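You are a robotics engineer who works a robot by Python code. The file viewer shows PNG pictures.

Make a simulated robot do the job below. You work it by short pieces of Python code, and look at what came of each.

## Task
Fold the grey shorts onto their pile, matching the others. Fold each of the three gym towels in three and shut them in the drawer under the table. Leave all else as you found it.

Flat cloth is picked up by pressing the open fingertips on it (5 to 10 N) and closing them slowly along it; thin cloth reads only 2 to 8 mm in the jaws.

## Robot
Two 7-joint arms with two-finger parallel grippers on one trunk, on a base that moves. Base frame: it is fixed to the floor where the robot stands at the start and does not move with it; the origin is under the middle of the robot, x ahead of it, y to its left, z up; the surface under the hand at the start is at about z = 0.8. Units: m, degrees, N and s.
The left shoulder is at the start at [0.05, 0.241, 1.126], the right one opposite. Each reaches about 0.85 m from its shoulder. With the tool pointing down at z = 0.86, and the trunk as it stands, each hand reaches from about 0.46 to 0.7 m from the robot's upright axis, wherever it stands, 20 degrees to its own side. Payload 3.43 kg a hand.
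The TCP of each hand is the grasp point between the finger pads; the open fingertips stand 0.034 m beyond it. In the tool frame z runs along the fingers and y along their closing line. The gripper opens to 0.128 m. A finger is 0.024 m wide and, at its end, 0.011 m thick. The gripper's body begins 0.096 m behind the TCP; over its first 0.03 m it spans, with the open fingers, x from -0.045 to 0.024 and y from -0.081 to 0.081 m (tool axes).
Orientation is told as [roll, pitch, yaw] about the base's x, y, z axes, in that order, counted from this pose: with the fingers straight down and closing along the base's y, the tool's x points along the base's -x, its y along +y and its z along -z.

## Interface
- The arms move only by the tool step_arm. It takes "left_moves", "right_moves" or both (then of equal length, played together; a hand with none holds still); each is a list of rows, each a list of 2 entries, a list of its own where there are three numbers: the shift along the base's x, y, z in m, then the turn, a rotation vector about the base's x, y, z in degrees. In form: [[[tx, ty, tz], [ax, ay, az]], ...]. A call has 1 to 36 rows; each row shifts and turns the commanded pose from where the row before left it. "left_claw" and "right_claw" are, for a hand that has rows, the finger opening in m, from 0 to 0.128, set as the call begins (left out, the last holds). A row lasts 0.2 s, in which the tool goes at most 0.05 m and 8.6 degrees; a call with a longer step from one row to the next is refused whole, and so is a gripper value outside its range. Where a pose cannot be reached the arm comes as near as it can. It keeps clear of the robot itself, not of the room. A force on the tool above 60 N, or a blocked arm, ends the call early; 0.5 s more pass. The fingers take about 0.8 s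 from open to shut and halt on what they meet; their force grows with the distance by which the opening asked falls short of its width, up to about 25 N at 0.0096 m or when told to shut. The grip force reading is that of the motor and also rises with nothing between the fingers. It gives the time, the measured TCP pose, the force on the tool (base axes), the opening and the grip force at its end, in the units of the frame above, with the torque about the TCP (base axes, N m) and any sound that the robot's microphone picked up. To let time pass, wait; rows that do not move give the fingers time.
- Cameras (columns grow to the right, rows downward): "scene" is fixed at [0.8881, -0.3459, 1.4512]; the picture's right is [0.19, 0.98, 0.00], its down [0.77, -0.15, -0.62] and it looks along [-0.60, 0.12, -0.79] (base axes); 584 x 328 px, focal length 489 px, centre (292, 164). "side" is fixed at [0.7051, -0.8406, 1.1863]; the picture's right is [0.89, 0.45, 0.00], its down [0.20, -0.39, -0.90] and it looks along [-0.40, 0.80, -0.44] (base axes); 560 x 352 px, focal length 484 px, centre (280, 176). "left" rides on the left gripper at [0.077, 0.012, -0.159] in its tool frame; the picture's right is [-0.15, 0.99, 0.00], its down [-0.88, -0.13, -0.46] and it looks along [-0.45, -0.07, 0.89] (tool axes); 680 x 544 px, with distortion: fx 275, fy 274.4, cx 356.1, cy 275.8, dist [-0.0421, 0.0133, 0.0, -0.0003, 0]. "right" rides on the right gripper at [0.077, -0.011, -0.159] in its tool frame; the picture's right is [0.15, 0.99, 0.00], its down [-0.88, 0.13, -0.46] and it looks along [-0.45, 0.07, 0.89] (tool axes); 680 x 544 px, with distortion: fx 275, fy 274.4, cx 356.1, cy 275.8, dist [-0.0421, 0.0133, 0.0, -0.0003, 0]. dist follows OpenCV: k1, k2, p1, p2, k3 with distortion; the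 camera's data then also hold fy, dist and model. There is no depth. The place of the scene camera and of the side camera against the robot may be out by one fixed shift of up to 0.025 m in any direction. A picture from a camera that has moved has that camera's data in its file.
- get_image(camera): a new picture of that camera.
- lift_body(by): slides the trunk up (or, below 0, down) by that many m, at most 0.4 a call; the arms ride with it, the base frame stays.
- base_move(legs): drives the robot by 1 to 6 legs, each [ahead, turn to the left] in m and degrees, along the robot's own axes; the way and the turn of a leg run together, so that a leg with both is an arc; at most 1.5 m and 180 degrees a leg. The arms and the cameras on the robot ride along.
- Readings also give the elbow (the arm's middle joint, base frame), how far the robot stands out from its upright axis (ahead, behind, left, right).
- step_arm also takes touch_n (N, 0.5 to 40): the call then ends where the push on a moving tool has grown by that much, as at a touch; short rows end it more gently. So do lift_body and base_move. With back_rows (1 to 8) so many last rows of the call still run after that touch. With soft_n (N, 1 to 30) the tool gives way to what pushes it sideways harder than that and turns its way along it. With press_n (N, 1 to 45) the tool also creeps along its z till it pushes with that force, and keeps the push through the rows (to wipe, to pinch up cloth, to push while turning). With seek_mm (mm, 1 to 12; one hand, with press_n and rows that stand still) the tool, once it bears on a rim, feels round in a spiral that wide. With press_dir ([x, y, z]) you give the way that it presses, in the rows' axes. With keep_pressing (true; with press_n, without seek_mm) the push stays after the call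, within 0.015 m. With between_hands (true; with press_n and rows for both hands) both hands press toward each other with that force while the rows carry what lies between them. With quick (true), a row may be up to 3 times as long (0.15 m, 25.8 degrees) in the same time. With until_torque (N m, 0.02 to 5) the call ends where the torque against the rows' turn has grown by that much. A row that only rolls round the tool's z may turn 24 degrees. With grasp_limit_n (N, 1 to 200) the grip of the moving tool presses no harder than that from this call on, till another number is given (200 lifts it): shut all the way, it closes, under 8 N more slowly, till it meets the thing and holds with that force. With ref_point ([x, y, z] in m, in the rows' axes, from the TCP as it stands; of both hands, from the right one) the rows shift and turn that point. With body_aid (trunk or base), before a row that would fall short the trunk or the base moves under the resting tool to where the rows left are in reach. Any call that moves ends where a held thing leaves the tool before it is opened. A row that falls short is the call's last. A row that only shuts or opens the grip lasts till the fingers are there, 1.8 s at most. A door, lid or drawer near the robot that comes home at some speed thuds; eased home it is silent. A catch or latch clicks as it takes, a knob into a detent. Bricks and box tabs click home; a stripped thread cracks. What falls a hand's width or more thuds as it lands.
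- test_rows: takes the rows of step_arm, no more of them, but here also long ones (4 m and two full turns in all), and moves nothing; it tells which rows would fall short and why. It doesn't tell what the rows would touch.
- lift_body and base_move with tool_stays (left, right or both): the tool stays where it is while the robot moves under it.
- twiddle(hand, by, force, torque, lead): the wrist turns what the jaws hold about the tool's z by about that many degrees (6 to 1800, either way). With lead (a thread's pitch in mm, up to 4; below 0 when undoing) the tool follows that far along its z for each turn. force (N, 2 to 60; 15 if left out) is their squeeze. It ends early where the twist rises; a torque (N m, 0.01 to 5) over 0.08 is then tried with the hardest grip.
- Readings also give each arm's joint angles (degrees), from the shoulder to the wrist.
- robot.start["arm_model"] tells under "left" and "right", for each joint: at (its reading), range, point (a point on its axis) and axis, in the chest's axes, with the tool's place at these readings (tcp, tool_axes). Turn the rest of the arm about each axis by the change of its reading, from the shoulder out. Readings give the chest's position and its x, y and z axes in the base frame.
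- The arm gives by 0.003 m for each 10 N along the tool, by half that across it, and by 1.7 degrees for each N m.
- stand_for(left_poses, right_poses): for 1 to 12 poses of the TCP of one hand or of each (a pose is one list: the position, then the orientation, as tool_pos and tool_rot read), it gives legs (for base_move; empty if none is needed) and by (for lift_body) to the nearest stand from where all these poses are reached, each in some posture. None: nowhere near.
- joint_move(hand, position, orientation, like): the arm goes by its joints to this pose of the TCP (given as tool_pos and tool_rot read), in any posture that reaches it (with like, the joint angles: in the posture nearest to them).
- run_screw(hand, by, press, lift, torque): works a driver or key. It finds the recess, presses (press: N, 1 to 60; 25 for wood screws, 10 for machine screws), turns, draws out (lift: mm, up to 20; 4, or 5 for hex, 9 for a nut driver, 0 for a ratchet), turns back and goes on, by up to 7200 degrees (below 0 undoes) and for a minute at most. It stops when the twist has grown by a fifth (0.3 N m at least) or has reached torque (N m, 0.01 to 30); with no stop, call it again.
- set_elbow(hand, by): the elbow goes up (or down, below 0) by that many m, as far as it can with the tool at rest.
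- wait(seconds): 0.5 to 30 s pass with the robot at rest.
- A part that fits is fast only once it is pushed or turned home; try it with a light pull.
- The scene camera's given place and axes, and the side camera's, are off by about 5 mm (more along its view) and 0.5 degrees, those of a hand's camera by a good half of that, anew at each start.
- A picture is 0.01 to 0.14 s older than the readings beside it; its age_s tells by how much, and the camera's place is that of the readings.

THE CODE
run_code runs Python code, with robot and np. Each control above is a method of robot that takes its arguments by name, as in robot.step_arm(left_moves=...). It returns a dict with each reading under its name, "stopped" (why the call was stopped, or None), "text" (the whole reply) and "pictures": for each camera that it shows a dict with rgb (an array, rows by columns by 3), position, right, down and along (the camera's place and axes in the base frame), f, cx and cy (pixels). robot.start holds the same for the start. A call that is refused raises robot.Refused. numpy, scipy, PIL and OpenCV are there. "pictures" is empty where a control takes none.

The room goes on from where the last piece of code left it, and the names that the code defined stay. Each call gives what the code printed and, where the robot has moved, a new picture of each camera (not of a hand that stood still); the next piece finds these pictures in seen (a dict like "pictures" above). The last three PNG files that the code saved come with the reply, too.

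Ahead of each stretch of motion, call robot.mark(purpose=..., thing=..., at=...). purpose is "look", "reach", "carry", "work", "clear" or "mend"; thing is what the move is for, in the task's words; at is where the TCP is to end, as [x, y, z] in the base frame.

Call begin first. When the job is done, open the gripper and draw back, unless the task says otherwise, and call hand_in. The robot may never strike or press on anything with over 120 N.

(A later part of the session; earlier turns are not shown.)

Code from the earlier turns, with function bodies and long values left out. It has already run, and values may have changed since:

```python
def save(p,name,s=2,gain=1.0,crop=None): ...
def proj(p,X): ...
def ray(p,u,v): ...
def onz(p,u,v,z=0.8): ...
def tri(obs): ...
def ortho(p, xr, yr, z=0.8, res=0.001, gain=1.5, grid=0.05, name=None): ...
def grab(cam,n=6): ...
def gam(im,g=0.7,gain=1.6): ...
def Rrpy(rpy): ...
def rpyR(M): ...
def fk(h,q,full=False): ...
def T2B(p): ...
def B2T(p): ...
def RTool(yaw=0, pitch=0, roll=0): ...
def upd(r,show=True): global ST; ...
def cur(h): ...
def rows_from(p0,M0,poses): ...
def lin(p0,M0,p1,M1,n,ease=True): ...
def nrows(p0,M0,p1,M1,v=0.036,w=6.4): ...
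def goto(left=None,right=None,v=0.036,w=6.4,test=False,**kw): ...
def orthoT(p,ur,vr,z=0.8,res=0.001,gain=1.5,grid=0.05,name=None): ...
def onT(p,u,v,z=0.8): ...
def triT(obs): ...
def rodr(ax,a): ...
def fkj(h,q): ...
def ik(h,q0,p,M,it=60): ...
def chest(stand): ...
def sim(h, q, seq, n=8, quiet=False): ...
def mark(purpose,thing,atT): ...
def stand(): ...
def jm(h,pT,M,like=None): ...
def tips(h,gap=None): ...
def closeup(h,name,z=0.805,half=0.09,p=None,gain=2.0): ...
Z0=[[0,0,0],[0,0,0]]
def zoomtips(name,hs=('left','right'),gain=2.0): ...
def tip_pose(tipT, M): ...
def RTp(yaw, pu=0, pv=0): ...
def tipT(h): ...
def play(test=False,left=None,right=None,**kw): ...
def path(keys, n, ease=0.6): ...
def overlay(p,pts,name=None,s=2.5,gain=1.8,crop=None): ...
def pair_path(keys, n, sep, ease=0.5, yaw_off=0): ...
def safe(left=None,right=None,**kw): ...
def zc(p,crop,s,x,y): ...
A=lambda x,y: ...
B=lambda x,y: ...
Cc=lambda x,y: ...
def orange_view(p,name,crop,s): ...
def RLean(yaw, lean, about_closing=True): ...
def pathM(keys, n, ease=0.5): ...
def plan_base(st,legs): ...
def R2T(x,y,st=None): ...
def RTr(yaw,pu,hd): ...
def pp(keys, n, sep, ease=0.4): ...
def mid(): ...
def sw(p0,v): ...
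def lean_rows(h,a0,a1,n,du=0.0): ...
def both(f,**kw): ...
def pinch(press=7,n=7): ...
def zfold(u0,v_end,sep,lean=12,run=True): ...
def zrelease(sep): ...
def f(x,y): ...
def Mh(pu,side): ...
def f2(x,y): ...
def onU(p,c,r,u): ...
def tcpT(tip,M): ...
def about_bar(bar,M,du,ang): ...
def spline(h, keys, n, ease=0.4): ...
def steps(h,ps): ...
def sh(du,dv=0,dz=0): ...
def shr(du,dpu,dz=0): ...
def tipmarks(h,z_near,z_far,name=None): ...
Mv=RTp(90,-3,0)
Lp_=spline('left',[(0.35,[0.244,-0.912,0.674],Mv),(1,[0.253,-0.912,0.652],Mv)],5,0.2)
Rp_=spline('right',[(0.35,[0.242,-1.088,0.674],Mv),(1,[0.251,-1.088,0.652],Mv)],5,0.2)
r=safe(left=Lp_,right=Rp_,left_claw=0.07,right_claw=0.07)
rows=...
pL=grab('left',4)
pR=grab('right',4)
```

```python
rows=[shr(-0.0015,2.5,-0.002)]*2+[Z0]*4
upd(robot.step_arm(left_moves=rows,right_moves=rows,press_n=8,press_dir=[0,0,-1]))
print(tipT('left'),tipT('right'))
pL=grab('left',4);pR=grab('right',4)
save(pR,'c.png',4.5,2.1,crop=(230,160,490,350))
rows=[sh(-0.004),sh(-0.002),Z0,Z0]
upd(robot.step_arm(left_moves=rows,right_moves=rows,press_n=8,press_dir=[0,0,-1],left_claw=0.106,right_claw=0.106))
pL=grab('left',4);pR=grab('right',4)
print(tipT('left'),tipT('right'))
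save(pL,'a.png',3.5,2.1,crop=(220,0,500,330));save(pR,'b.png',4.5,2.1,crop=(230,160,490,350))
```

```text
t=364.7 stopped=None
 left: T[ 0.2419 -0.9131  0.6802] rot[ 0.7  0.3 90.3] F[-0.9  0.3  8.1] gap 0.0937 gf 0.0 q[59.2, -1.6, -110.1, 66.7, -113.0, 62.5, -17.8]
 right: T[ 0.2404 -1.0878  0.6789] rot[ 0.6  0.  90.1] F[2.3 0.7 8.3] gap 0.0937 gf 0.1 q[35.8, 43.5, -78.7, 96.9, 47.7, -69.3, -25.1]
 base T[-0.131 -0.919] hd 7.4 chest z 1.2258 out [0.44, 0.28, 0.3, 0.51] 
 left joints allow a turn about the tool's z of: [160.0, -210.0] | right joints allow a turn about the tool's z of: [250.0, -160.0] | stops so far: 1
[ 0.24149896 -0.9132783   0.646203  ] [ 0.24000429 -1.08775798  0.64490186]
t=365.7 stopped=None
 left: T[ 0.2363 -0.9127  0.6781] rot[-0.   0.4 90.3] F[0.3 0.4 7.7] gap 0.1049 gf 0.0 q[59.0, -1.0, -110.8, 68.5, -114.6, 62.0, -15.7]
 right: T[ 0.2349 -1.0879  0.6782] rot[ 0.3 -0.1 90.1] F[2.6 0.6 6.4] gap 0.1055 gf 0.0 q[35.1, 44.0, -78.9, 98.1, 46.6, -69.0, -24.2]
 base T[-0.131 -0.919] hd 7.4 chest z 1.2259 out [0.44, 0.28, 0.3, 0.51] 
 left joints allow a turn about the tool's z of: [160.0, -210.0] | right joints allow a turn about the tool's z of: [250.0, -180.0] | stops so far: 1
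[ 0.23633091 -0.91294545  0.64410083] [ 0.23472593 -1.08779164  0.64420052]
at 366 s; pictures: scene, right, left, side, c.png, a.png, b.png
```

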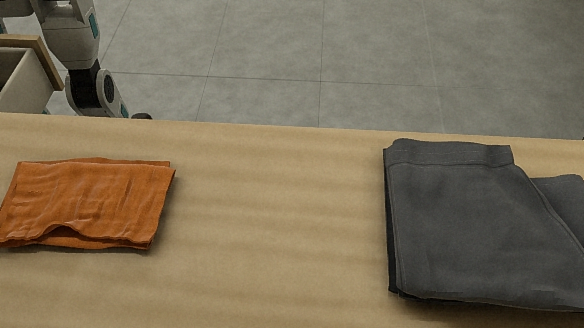

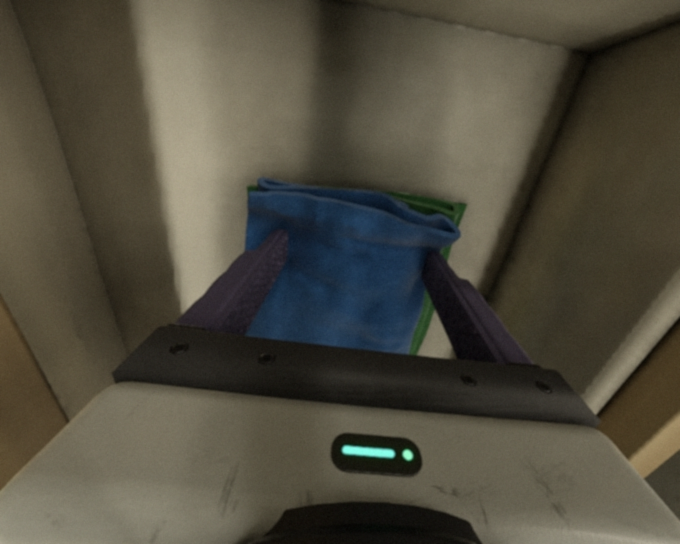

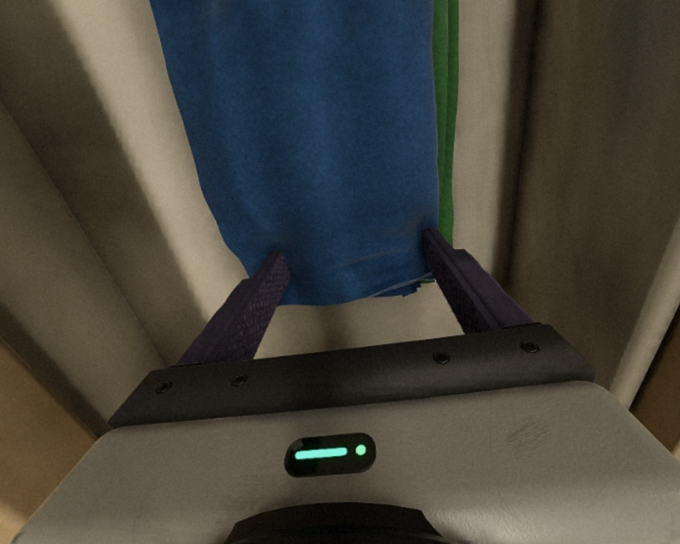

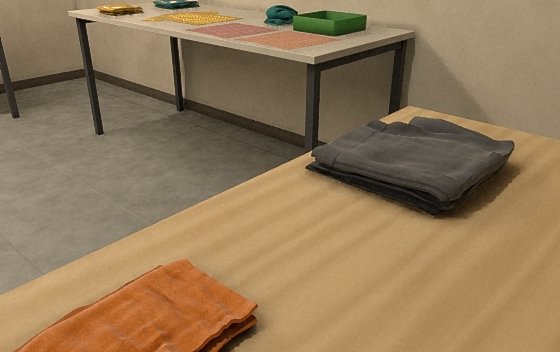

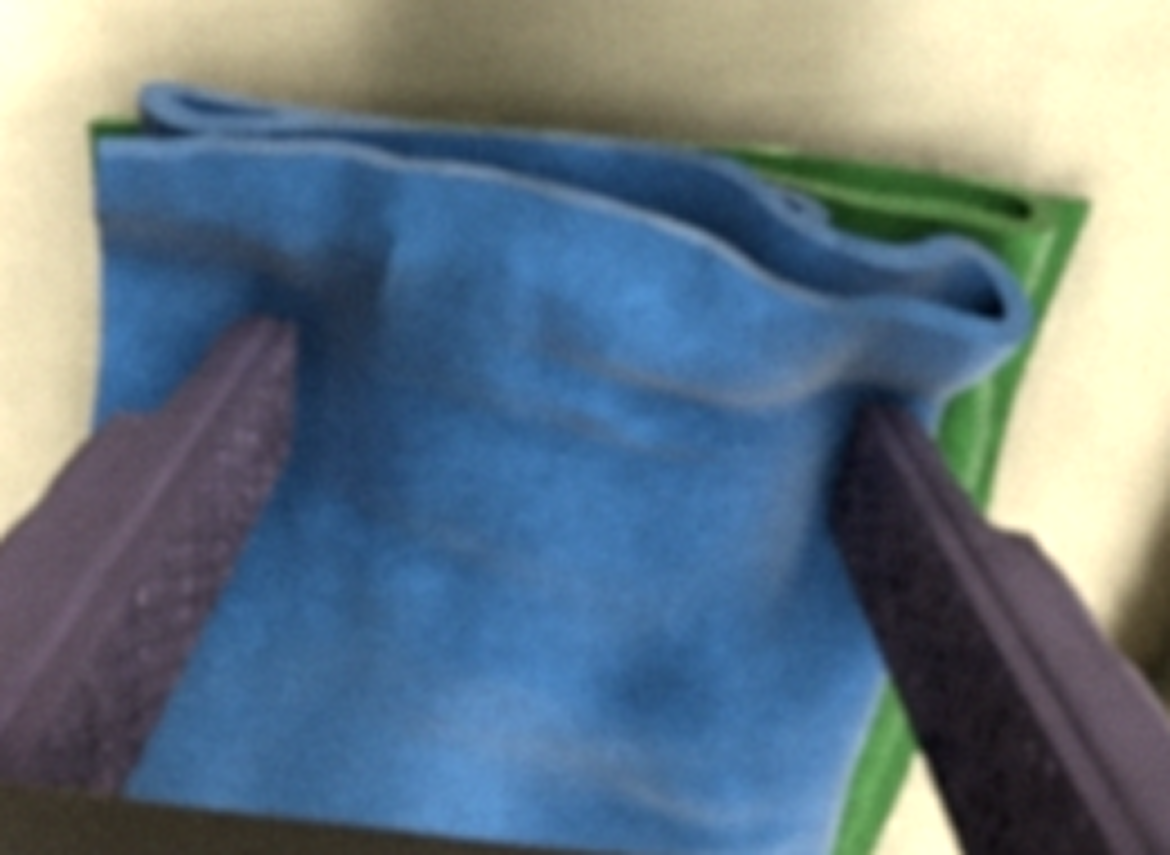

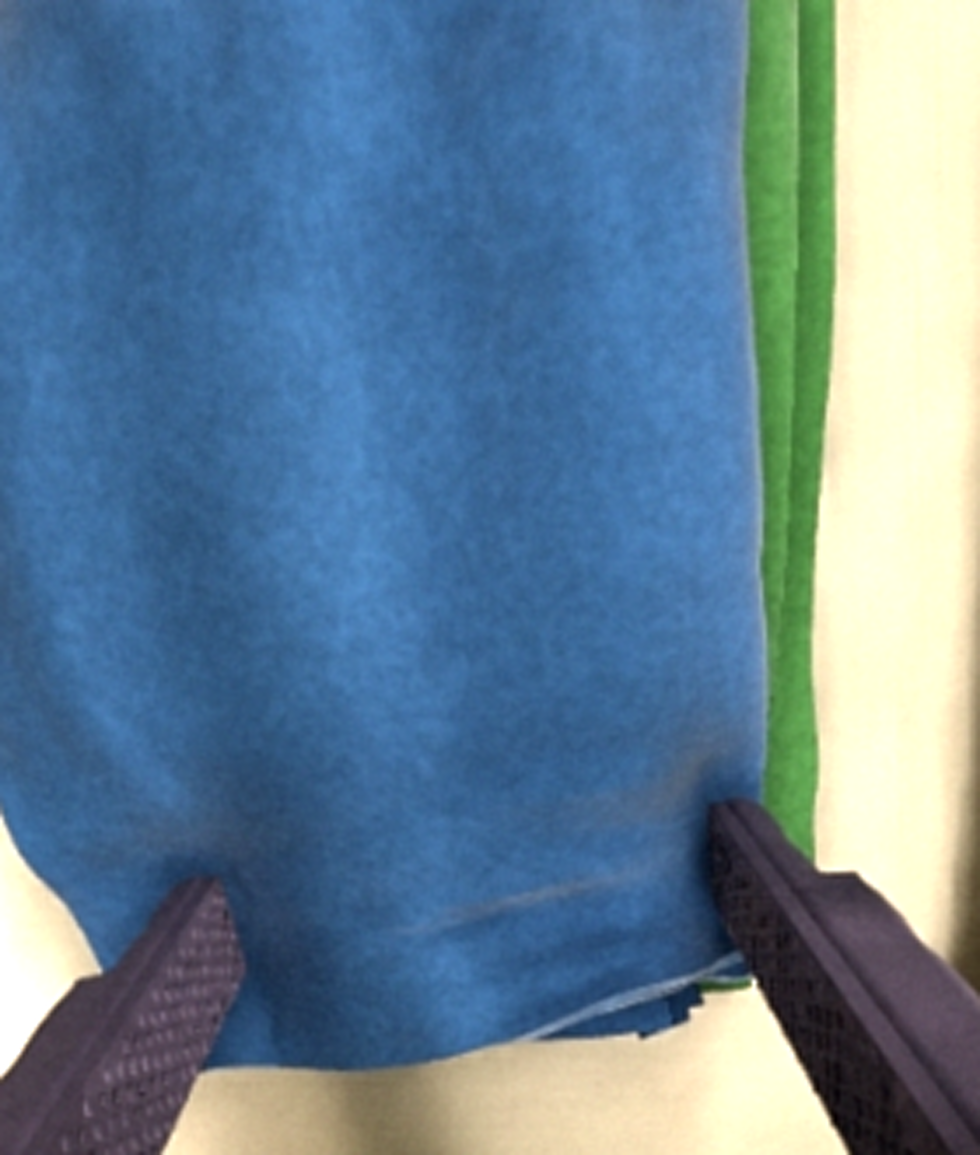

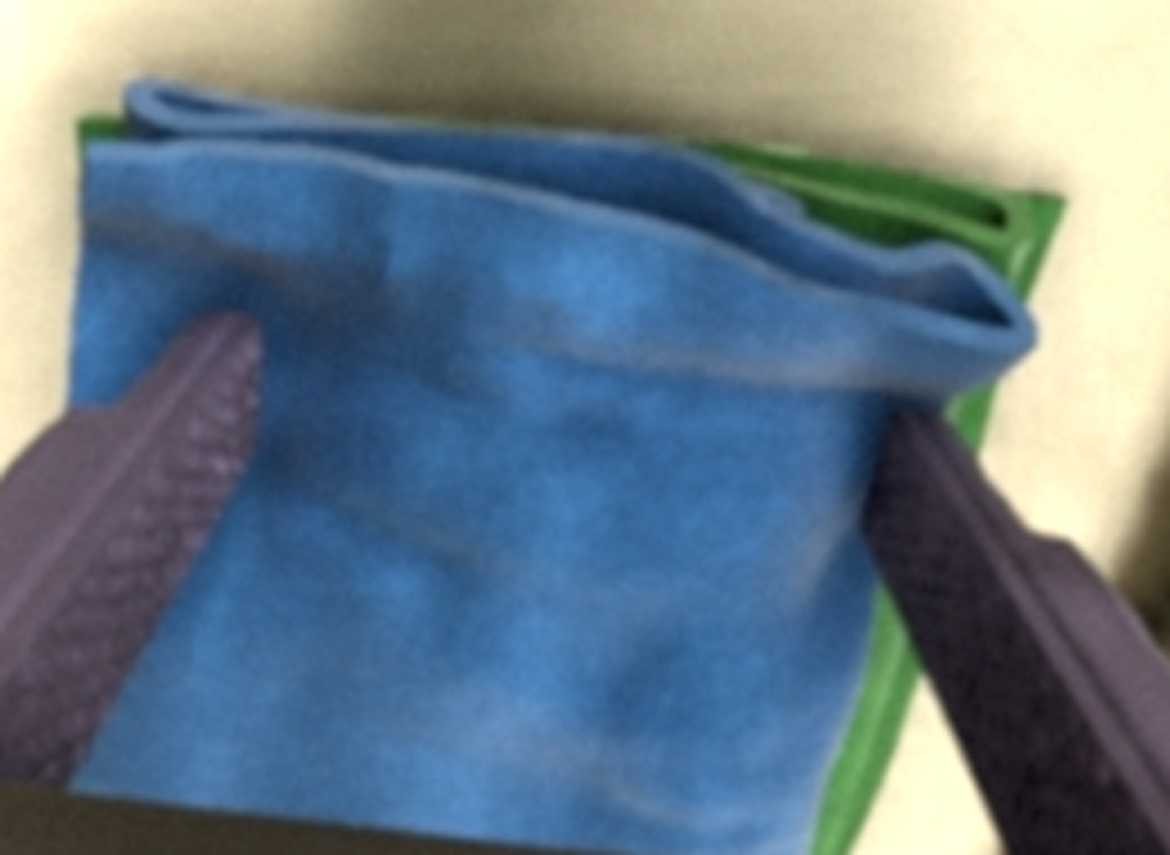

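```python
tl,tr=tipT('left'),tipT('right')
Lp_=spline('left',[(1,[tl[0],tl[1],0.675],RTp(90,-1,0))],3); Rp_=spline('right',[(1,[tr[0],tr[1],0.675],RTp(90,-1,0))],3)
r=safe(left=Lp_,right=Rp_,grasp_limit_n=200)
Lp_=spline('left',[(1,[0.18,-0.91,0.685],RTp(90,-4,0))],5); Rp_=spline('right',[(1,[0.18,-1.092,0.685],RTp(90,-4,0))],5)
r=safe(left=Lp_,right=Rp_,left_claw=0.004,right_claw=0.004)
pL=grab('left',5);pR=grab('right',5); L48,R48=pL,pR
orthoT(pL,(0.10,0.35),(-1.1,-0.84),0.645,0.0004,2.1,0.02,'a.png')
orthoT(pR,(0.10,0.35),(-1.16,-0.96),0.645,0.0004,2.1,0.02,'b.png')
save(pR,'c.png',6,2.1,crop=(220,150,420,280))
```

```text
t=366.8 stopped=None
 left: T[ 0.2356 -0.9116  0.7068] rot[ 1.2 -0.2 90. ] F[-1.2  0.1 -0.9] gap 0.1056 gf 0.0 q[62.1, 0.3, -109.3, 73.3, -112.4, 65.9, -14.9]
 right: T[ 0.2333 -1.088   0.7063] rot[ 1.4  0.4 89.8] F[ 2.  -0.5 -1.4] gap 0.1056 gf 0.0 q[36.9, 45.7, -77.6, 102.7, 49.1, -73.6, -23.1]
 base T[-0.131 -0.919] hd 7.4 chest z 1.2258 out [0.44, 0.28, 0.3, 0.52] 
 left joints allow a turn about the tool's z of: [160.0, -210.0] | right joints allow a turn about the tool's z of: [250.0, -160.0] | stops so far: 1
t=368.1 stopped=None
 left: T[ 0.1821 -0.9095  0.7187] rot[ 4.   0.2 90. ] F[ 0.1 -0.6  0.1] gap 0.0042 gf 0.0 q[62.3, 3.8, -110.2, 85.0, -113.6, 68.3, -7.3]
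 right: T[ 0.1821 -1.0924  0.7188] rot[ 3.9  0.2 89.8] F[ 1.7 -1.   0.7] gap 0.0036 gf 0.0 q[33.8, 49.9, -78.3, 111.9, 48.2, -75.5, -18.4]
 base T[-0.131 -0.919] hd 7.4 chest z 1.2258 out [0.39, 0.28, 0.3, 0.53] 
 left joints allow a turn about the tool's z of: [170.0, -210.0] | right joints allow a turn about the tool's z of: [250.0, -180.0] | stops so far: 1
at 368 s; pictures: scene, right, left, side, a.png, b.png, c.png
```

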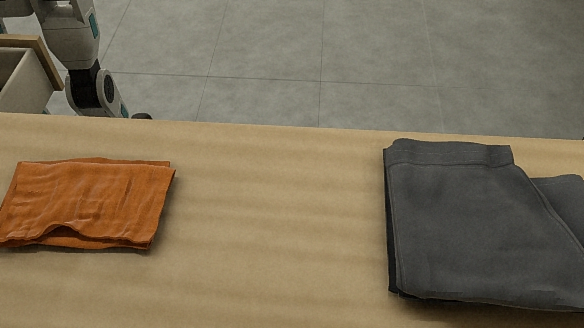

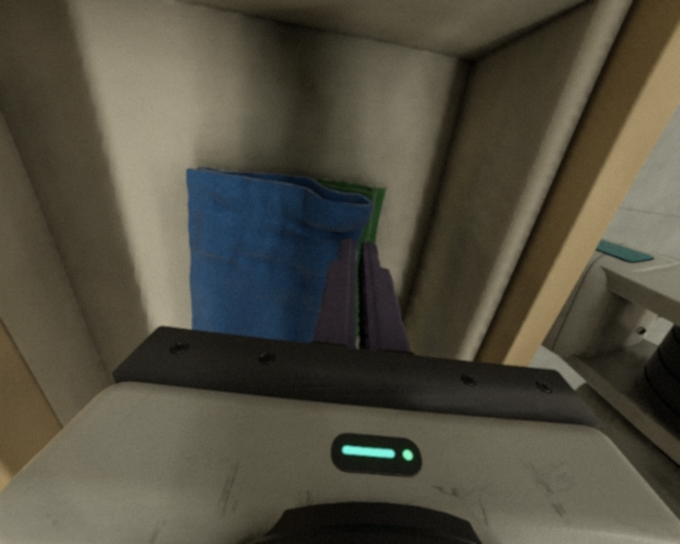

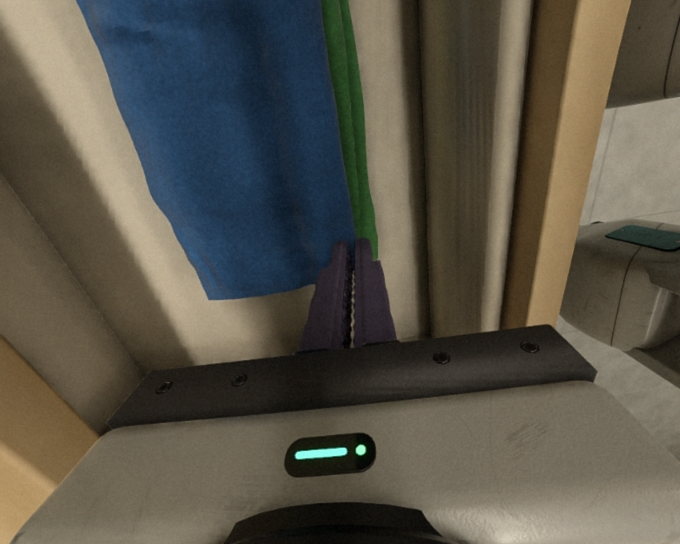

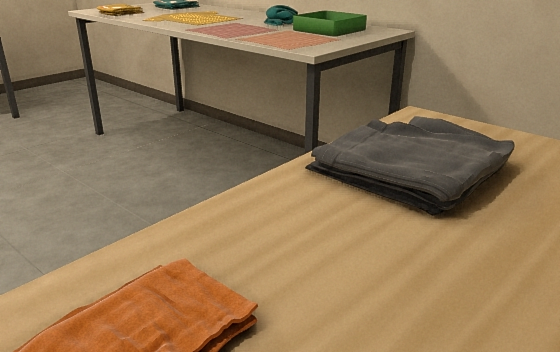

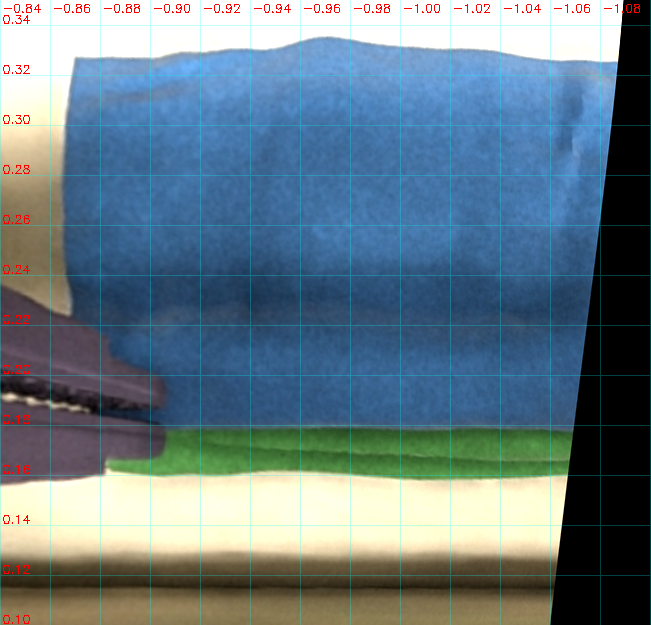

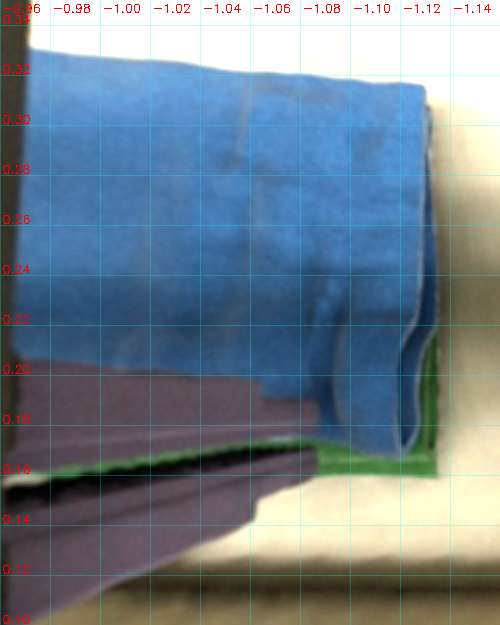

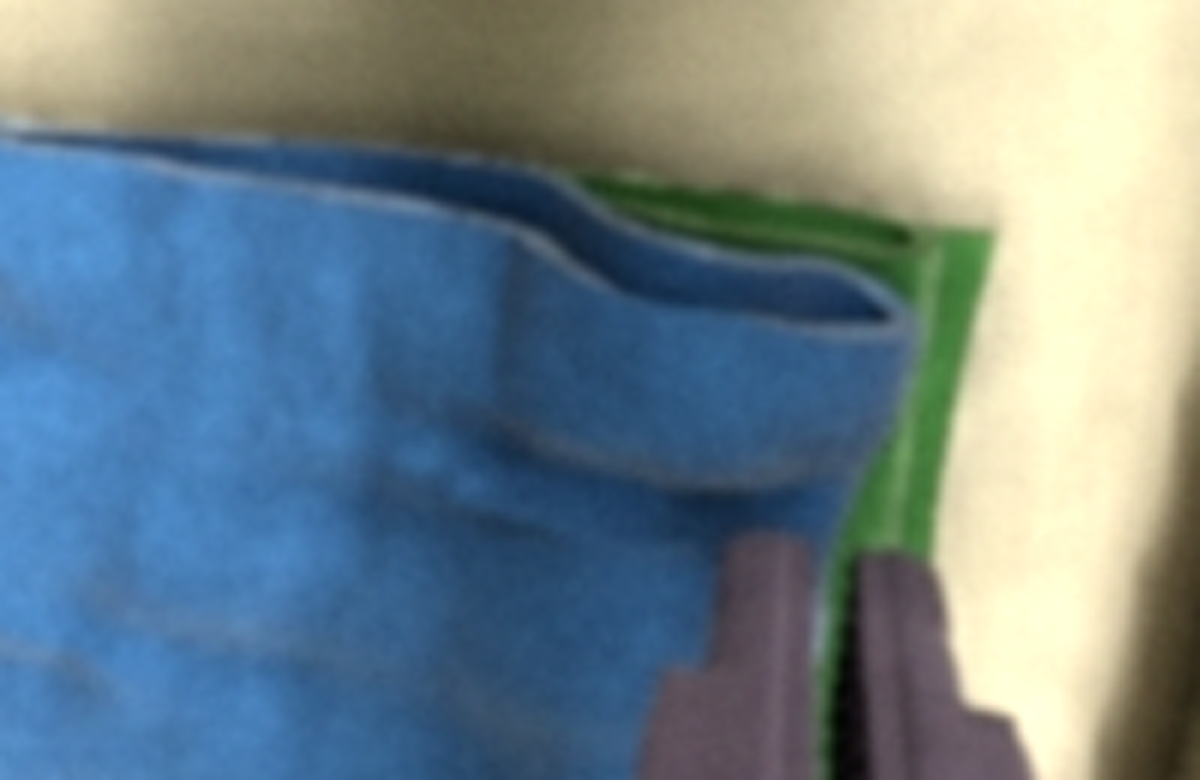

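```python
SEP=0.182
m=(tipT('left')+tipT('right'))/2
mark('mend','blue towel',[0.222,-1.0,0.692])
Lp_,Rp_=pp([(0,m[0],m[1],m[2],-4),(0.2,0.161,-1.0,0.672,-4),(0.4,0.157,-1.0,0.6425,-3),(0.58,0.178,-1.0,0.6435,1),(0.75,0.194,-1.0,0.655,5),(1,0.222,-1.0,0.659,8)],14,SEP,0.1)
r=safe(left=Lp_,right=Rp_)
pL=grab('left',5);pR=grab('right',5); L49,R49=pL,pR
print(tipT('left'),tipT('right'))
save(pL,'a.png',3.5,2.1,crop=(220,0,500,330));save(pR,'b.png',4.5,2.1,crop=(230,160,490,350))
```

```text
t=371.4 stopped=None
 left: T[ 0.2183 -0.9097  0.6924] rot[-7.7 -0.3 90.1] F[-1.8  0.7 -1. ] gap 0.0042 gf 0.0 q[60.6, 1.9, -114.2, 81.9, -127.3, 64.1, -0.4]
 right: T[ 0.2181 -1.0908  0.6925] rot[-7.8 -0.2 90.4] F[-0.6 -0.8 -0.5] gap 0.0036 gf 0.0 q[30.6, 48.3, -79.2, 108.7, 33.0, -68.8, -15.0]
 base T[-0.131 -0.919] hd 7.4 chest z 1.2258 out [0.4, 0.28, 0.3, 0.52] 
 left joints allow a turn about the tool's z of: [190.0, -200.0] | right joints allow a turn about the tool's z of: [250.0, -200.0] | stops so far: 1
[ 0.22282547 -0.90952906  0.65870703] [ 0.22272181 -1.09068152  0.65881478]
at 374 s; pictures: scene, right, left, side, a.png, b.png
```

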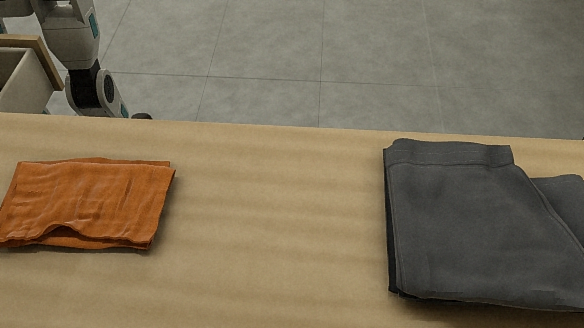

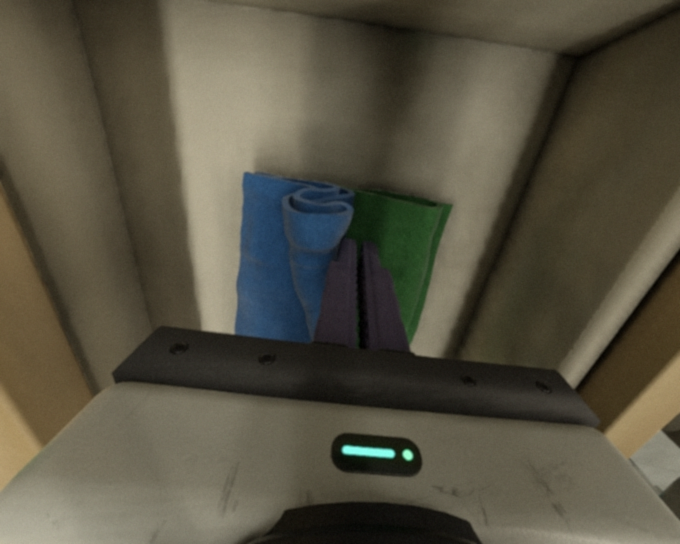

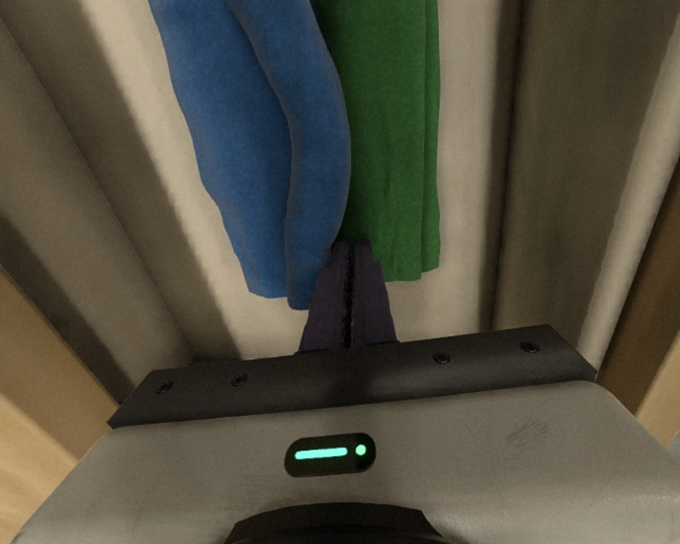

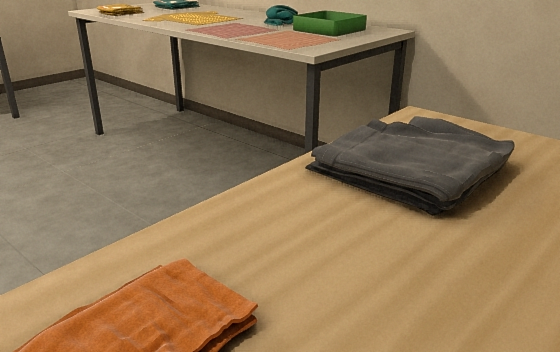

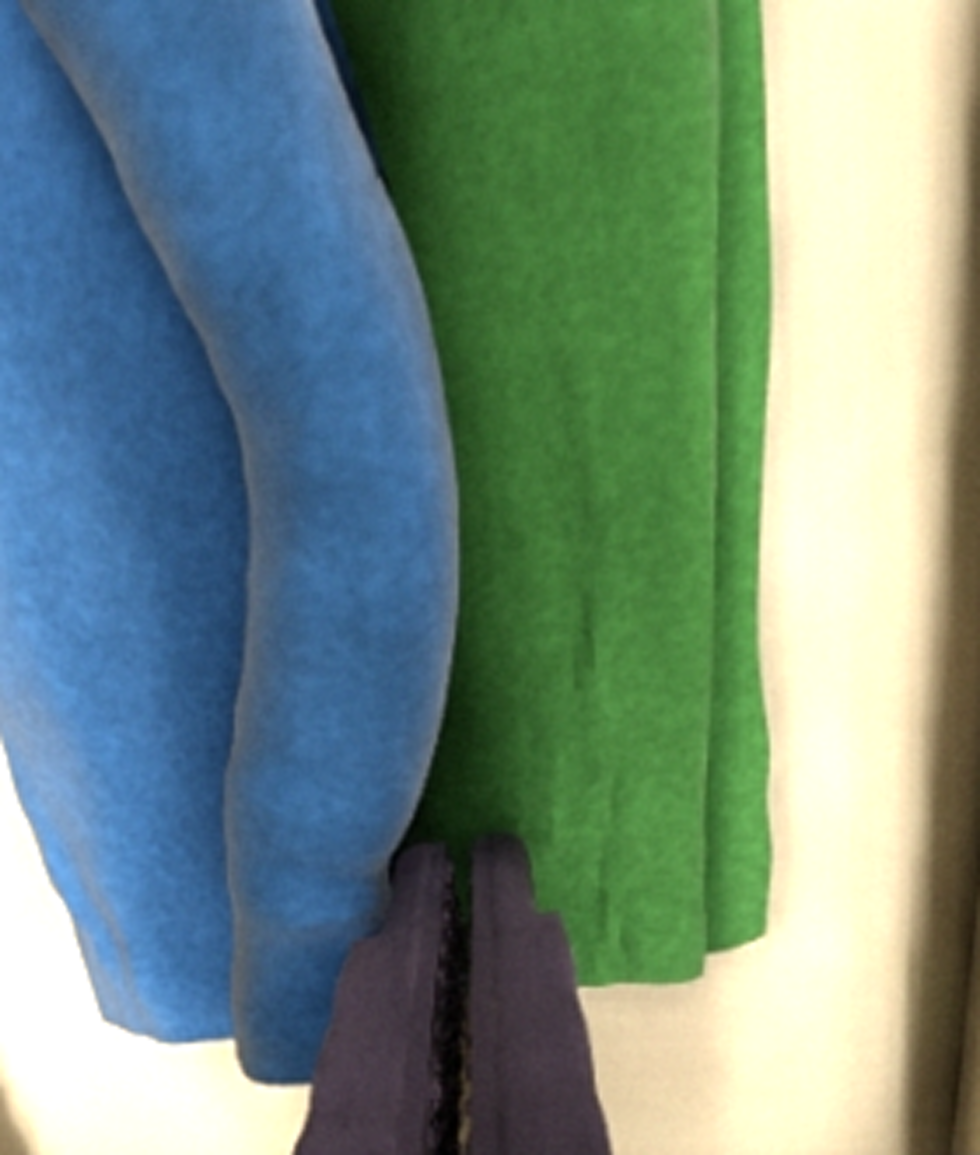

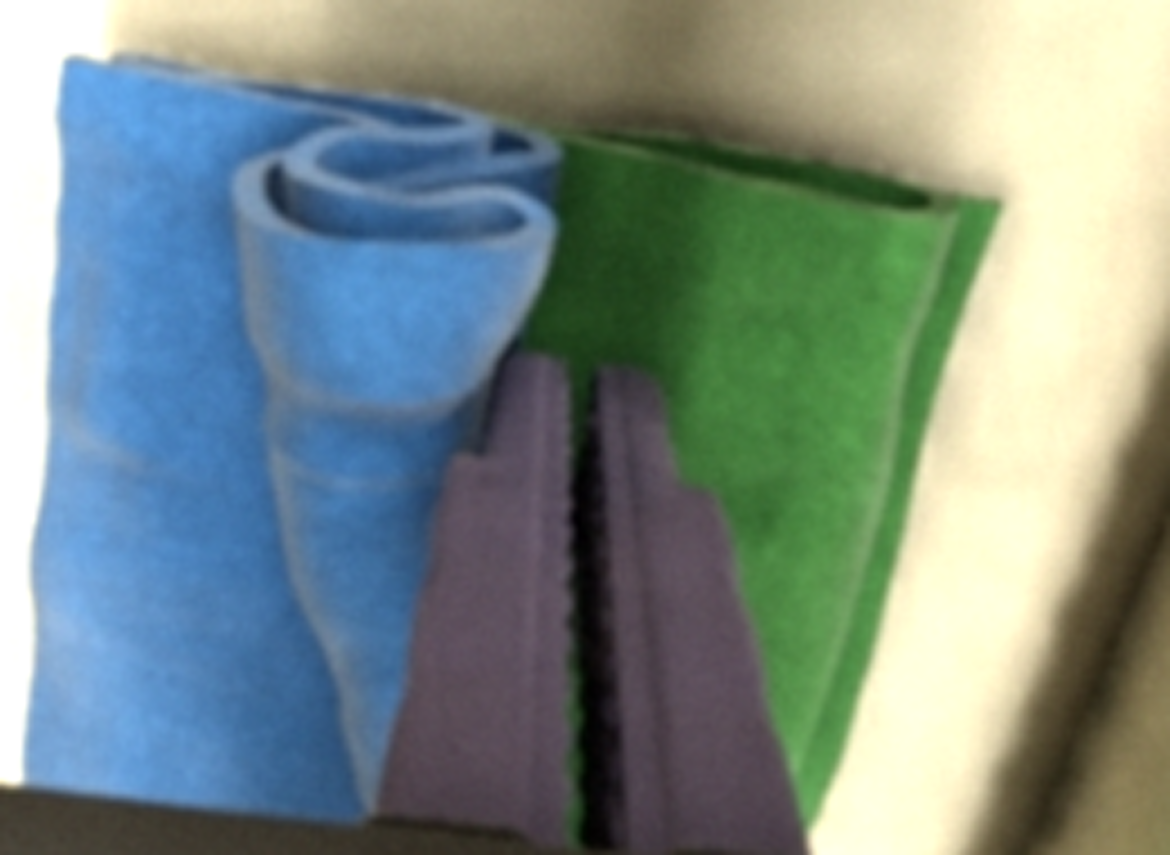

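```python
m=(tipT('left')+tipT('right'))/2
Lp_,Rp_=pp([(0,m[0],m[1],m[2],8),(0.35,0.214,-1.0,0.672,6),(1,0.214,-1.0,0.705,3)],4,SEP,0.1)
r=safe(left=Lp_,right=Rp_)
Lp_,Rp_=pp([(0,0.214,-1.0,0.705,3),(1,0.24,-1.0,0.705,2)],4,SEP,0.1)
r=safe(left=Lp_,right=Rp_,left_claw=0.066,right_claw=0.066)
pL=grab('left',5);pR=grab('right',5); L50,R50=pL,pR
print(tipT('left'),tipT('right'))
save(pL,'a.png',3.5,2.1,crop=(220,0,500,330));save(pR,'b.png',6,2.1,crop=(260,150,460,330))
```

```text
t=377.0 stopped=None
 left: T[ 0.2121 -0.909   0.7393] rot[-3.1  0.1 90.1] F[-1.6  1.9 -2. ] gap 0.0042 gf 0.0 q[65.3, 4.3, -110.1, 88.3, -119.2, 69.0, -2.9]
 right: T[ 0.2117 -1.0913  0.7396] rot[-3.1 -0.  89.9] F[ 1.2  0.4 -0.2] gap 0.0036 gf 0.1 q[34.4, 50.9, -76.3, 115.2, 42.9, -76.4, -16.7]
 base T[-0.131 -0.919] hd 7.4 chest z 1.2258 out [0.41, 0.28, 0.31, 0.54] 
 left joints allow a turn about the tool's z of: [180.0, -210.0] | right joints allow a turn about the tool's z of: [250.0, -190.0] | stops so far: 1
t=378.6 stopped=None
 left: T[ 0.2386 -0.9091  0.7386] rot[-2.1  0.  90.2] F[-1.9  0.3  0.1] gap 0.0657 gf 0.1 q[65.7, 3.1, -108.5, 82.0, -115.3, 68.2, -9.1]
 right: T[ 0.239  -1.0914  0.7385] rot[-2.   0.2 90.2] F[-0.   0.1  0.2] gap 0.0655 gf 0.0 q[38.3, 49.2, -76.6, 109.8, 47.7, -75.9, -20.7]
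 base T[-0.131 -0.919] hd 7.4 chest z 1.2249 out [0.44, 0.28, 0.3, 0.53] 
 left joints allow a turn about the tool's z of: [170.0, -210.0] | right joints allow a turn about the tool's z of: [250.0, -180.0] | stops so far: 1
[ 0.23983458 -0.90911051  0.70462283] [ 0.2402351  -1.0915278   0.70452092]
at 379 s; pictures: scene, right, left, side, a.png, b.png
```

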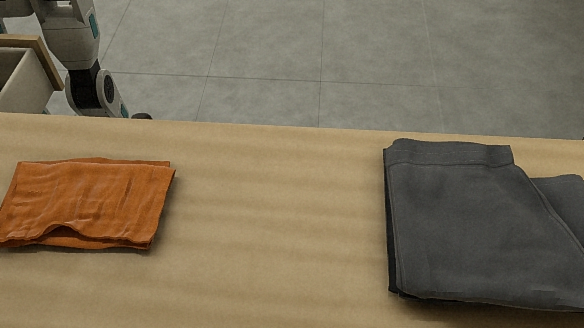

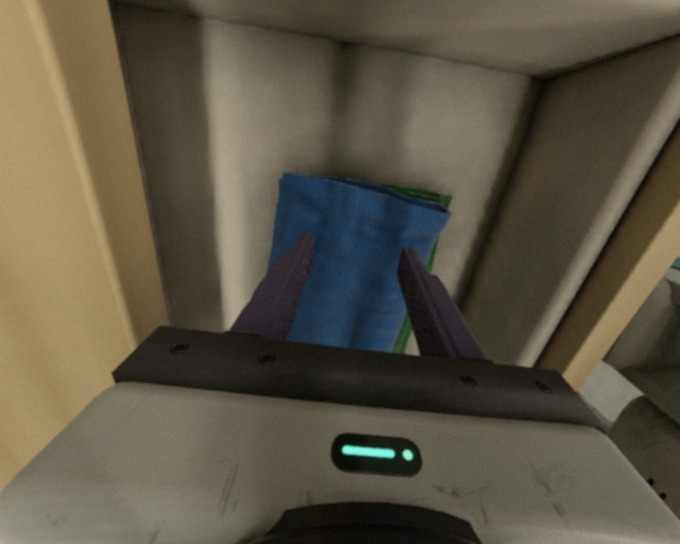

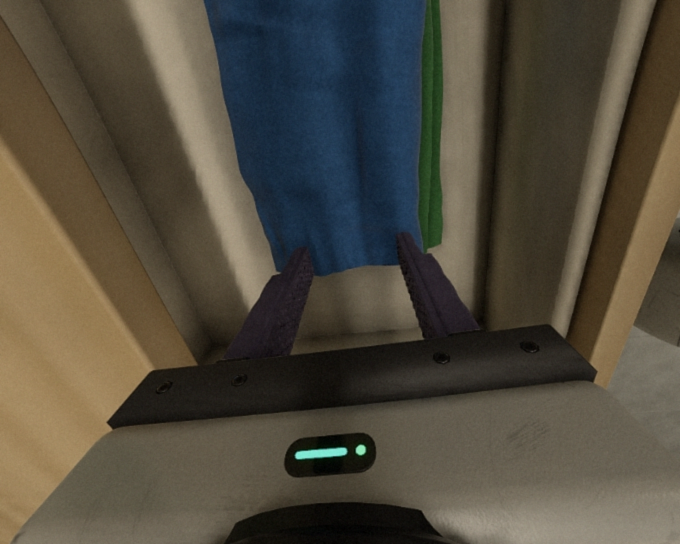

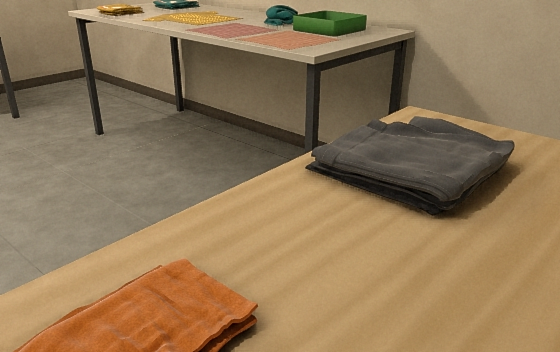

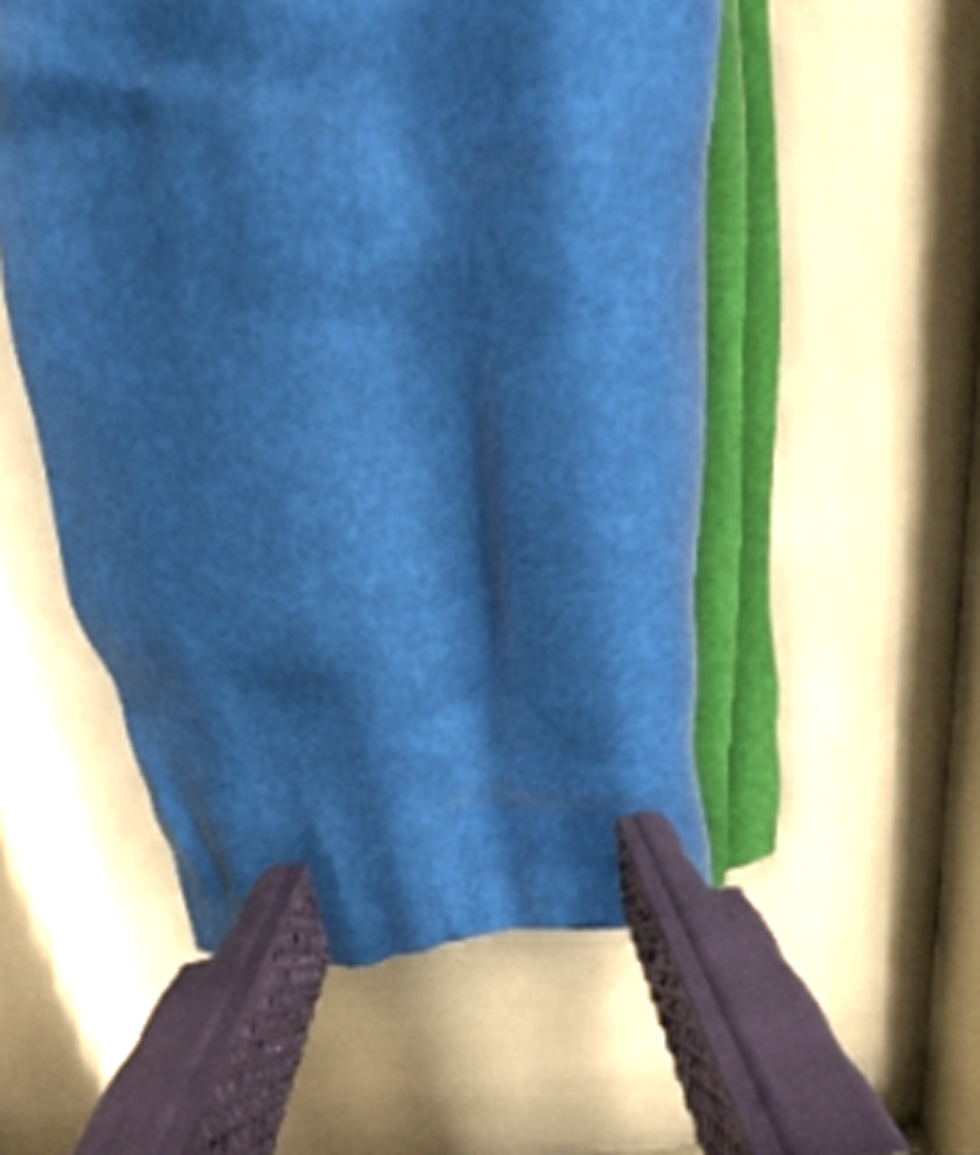

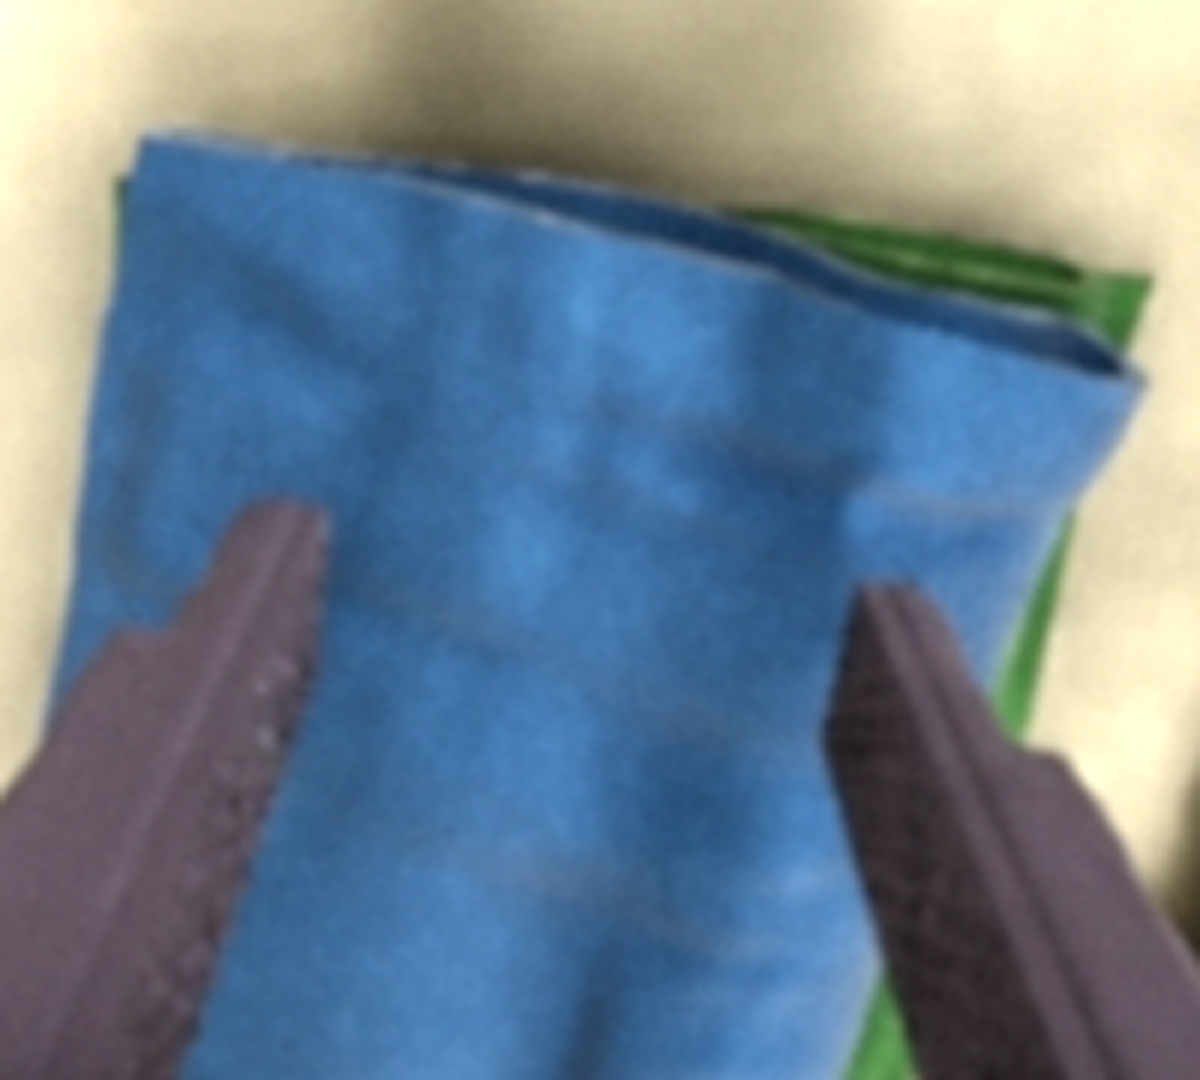

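```python
orthoT(L50,(0.10,0.35),(-1.1,-0.84),0.65,0.0004,2.1,0.02,'a.png')
orthoT(R50,(0.10,0.35),(-1.16,-0.96),0.65,0.0004,2.1,0.02,'b.png')
# nose height from two views (L48 with L50 had the same outline only roughly)
for z in (0.645,0.655,0.665):
    print(z,onT(L50,418.5,205,z),onT(L48,349,200,z),onT(R50,430,248,z),onT(R50,451,213,z))
```

```text
0.645 [ 0.1839 -0.9229  0.645 ] [ 0.1794 -0.9403  0.645 ] [ 0.1685 -1.0828  0.645 ] [ 0.1586 -1.1193  0.645 ]
0.655 [ 0.1855 -0.9254  0.655 ] [ 0.1796 -0.9423  0.655 ] [ 0.1715 -1.0861  0.655 ] [ 0.162  -1.1212  0.655 ]
0.665 [ 0.187  -0.9279  0.665 ] [ 0.1797 -0.9442  0.665 ] [ 0.1746 -1.0895  0.665 ] [ 0.1655 -1.1231  0.665 ]
at 379 s; pictures: a.png, b.png
```

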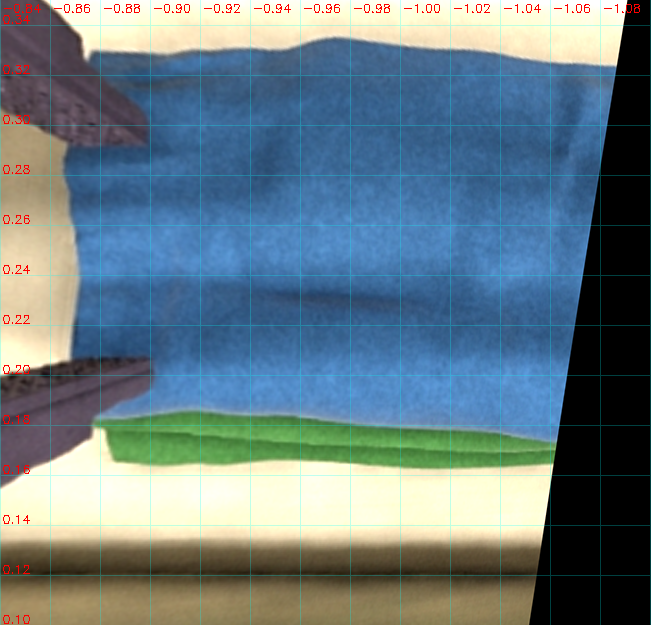

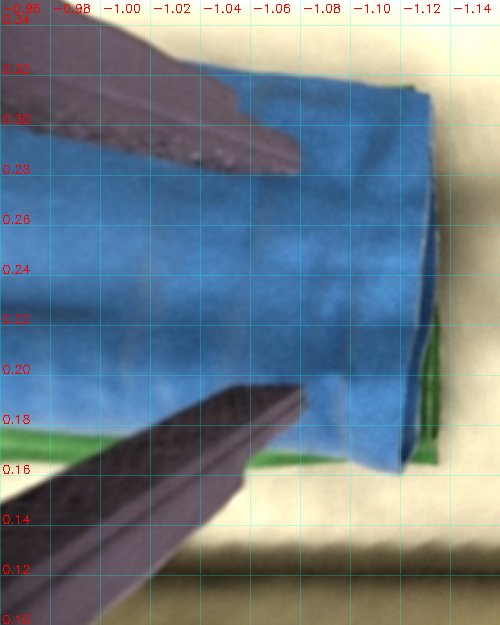

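```python
ML=RTp(90,9,0); MR=RTp(90,5.5,0)
Lp_=spline('left',[(0.55,[0.198,-0.912,0.685],RTp(90,6,0)),(1,[0.198,-0.912,0.648],ML)],7,0.3)
Rp_=spline('right',[(0.55,[0.183,-1.086,0.685],RTp(90,4,0)),(1,[0.183,-1.086,0.648],MR)],7,0.3)
r=safe(left=Lp_,right=Rp_,left_claw=0.04,right_claw=0.04)
zoomtips('a.png',gain=2.3)
```

```text
t=380.5 stopped=None
 left: T[ 0.1923 -0.9125  0.6816] rot[-9.1 -0.1 89.9] F[-0.5 -0.4  1.3] gap 0.0397 gf 0.4 q[58.5, 2.0, -116.3, 85.2, -132.8, 64.7, 5.3]
 right: T[ 0.1792 -1.0855  0.6824] rot[-5.8 -0.4 90.2] F[1.7 0.6 3.7] gap 0.0397 gf 0.5 q[28.0, 48.3, -81.5, 111.2, 30.6, -69.1, -11.2]
 base T[-0.131 -0.919] hd 7.4 chest z 1.225 out [0.38, 0.28, 0.3, 0.52] 
 left joints allow a turn about the tool's z of: [190.0, -200.0] | right joints allow a turn about the tool's z of: [250.0, -200.0] | stops so far: 1
at 380 s; pictures: scene, right, left, side, a.png
```

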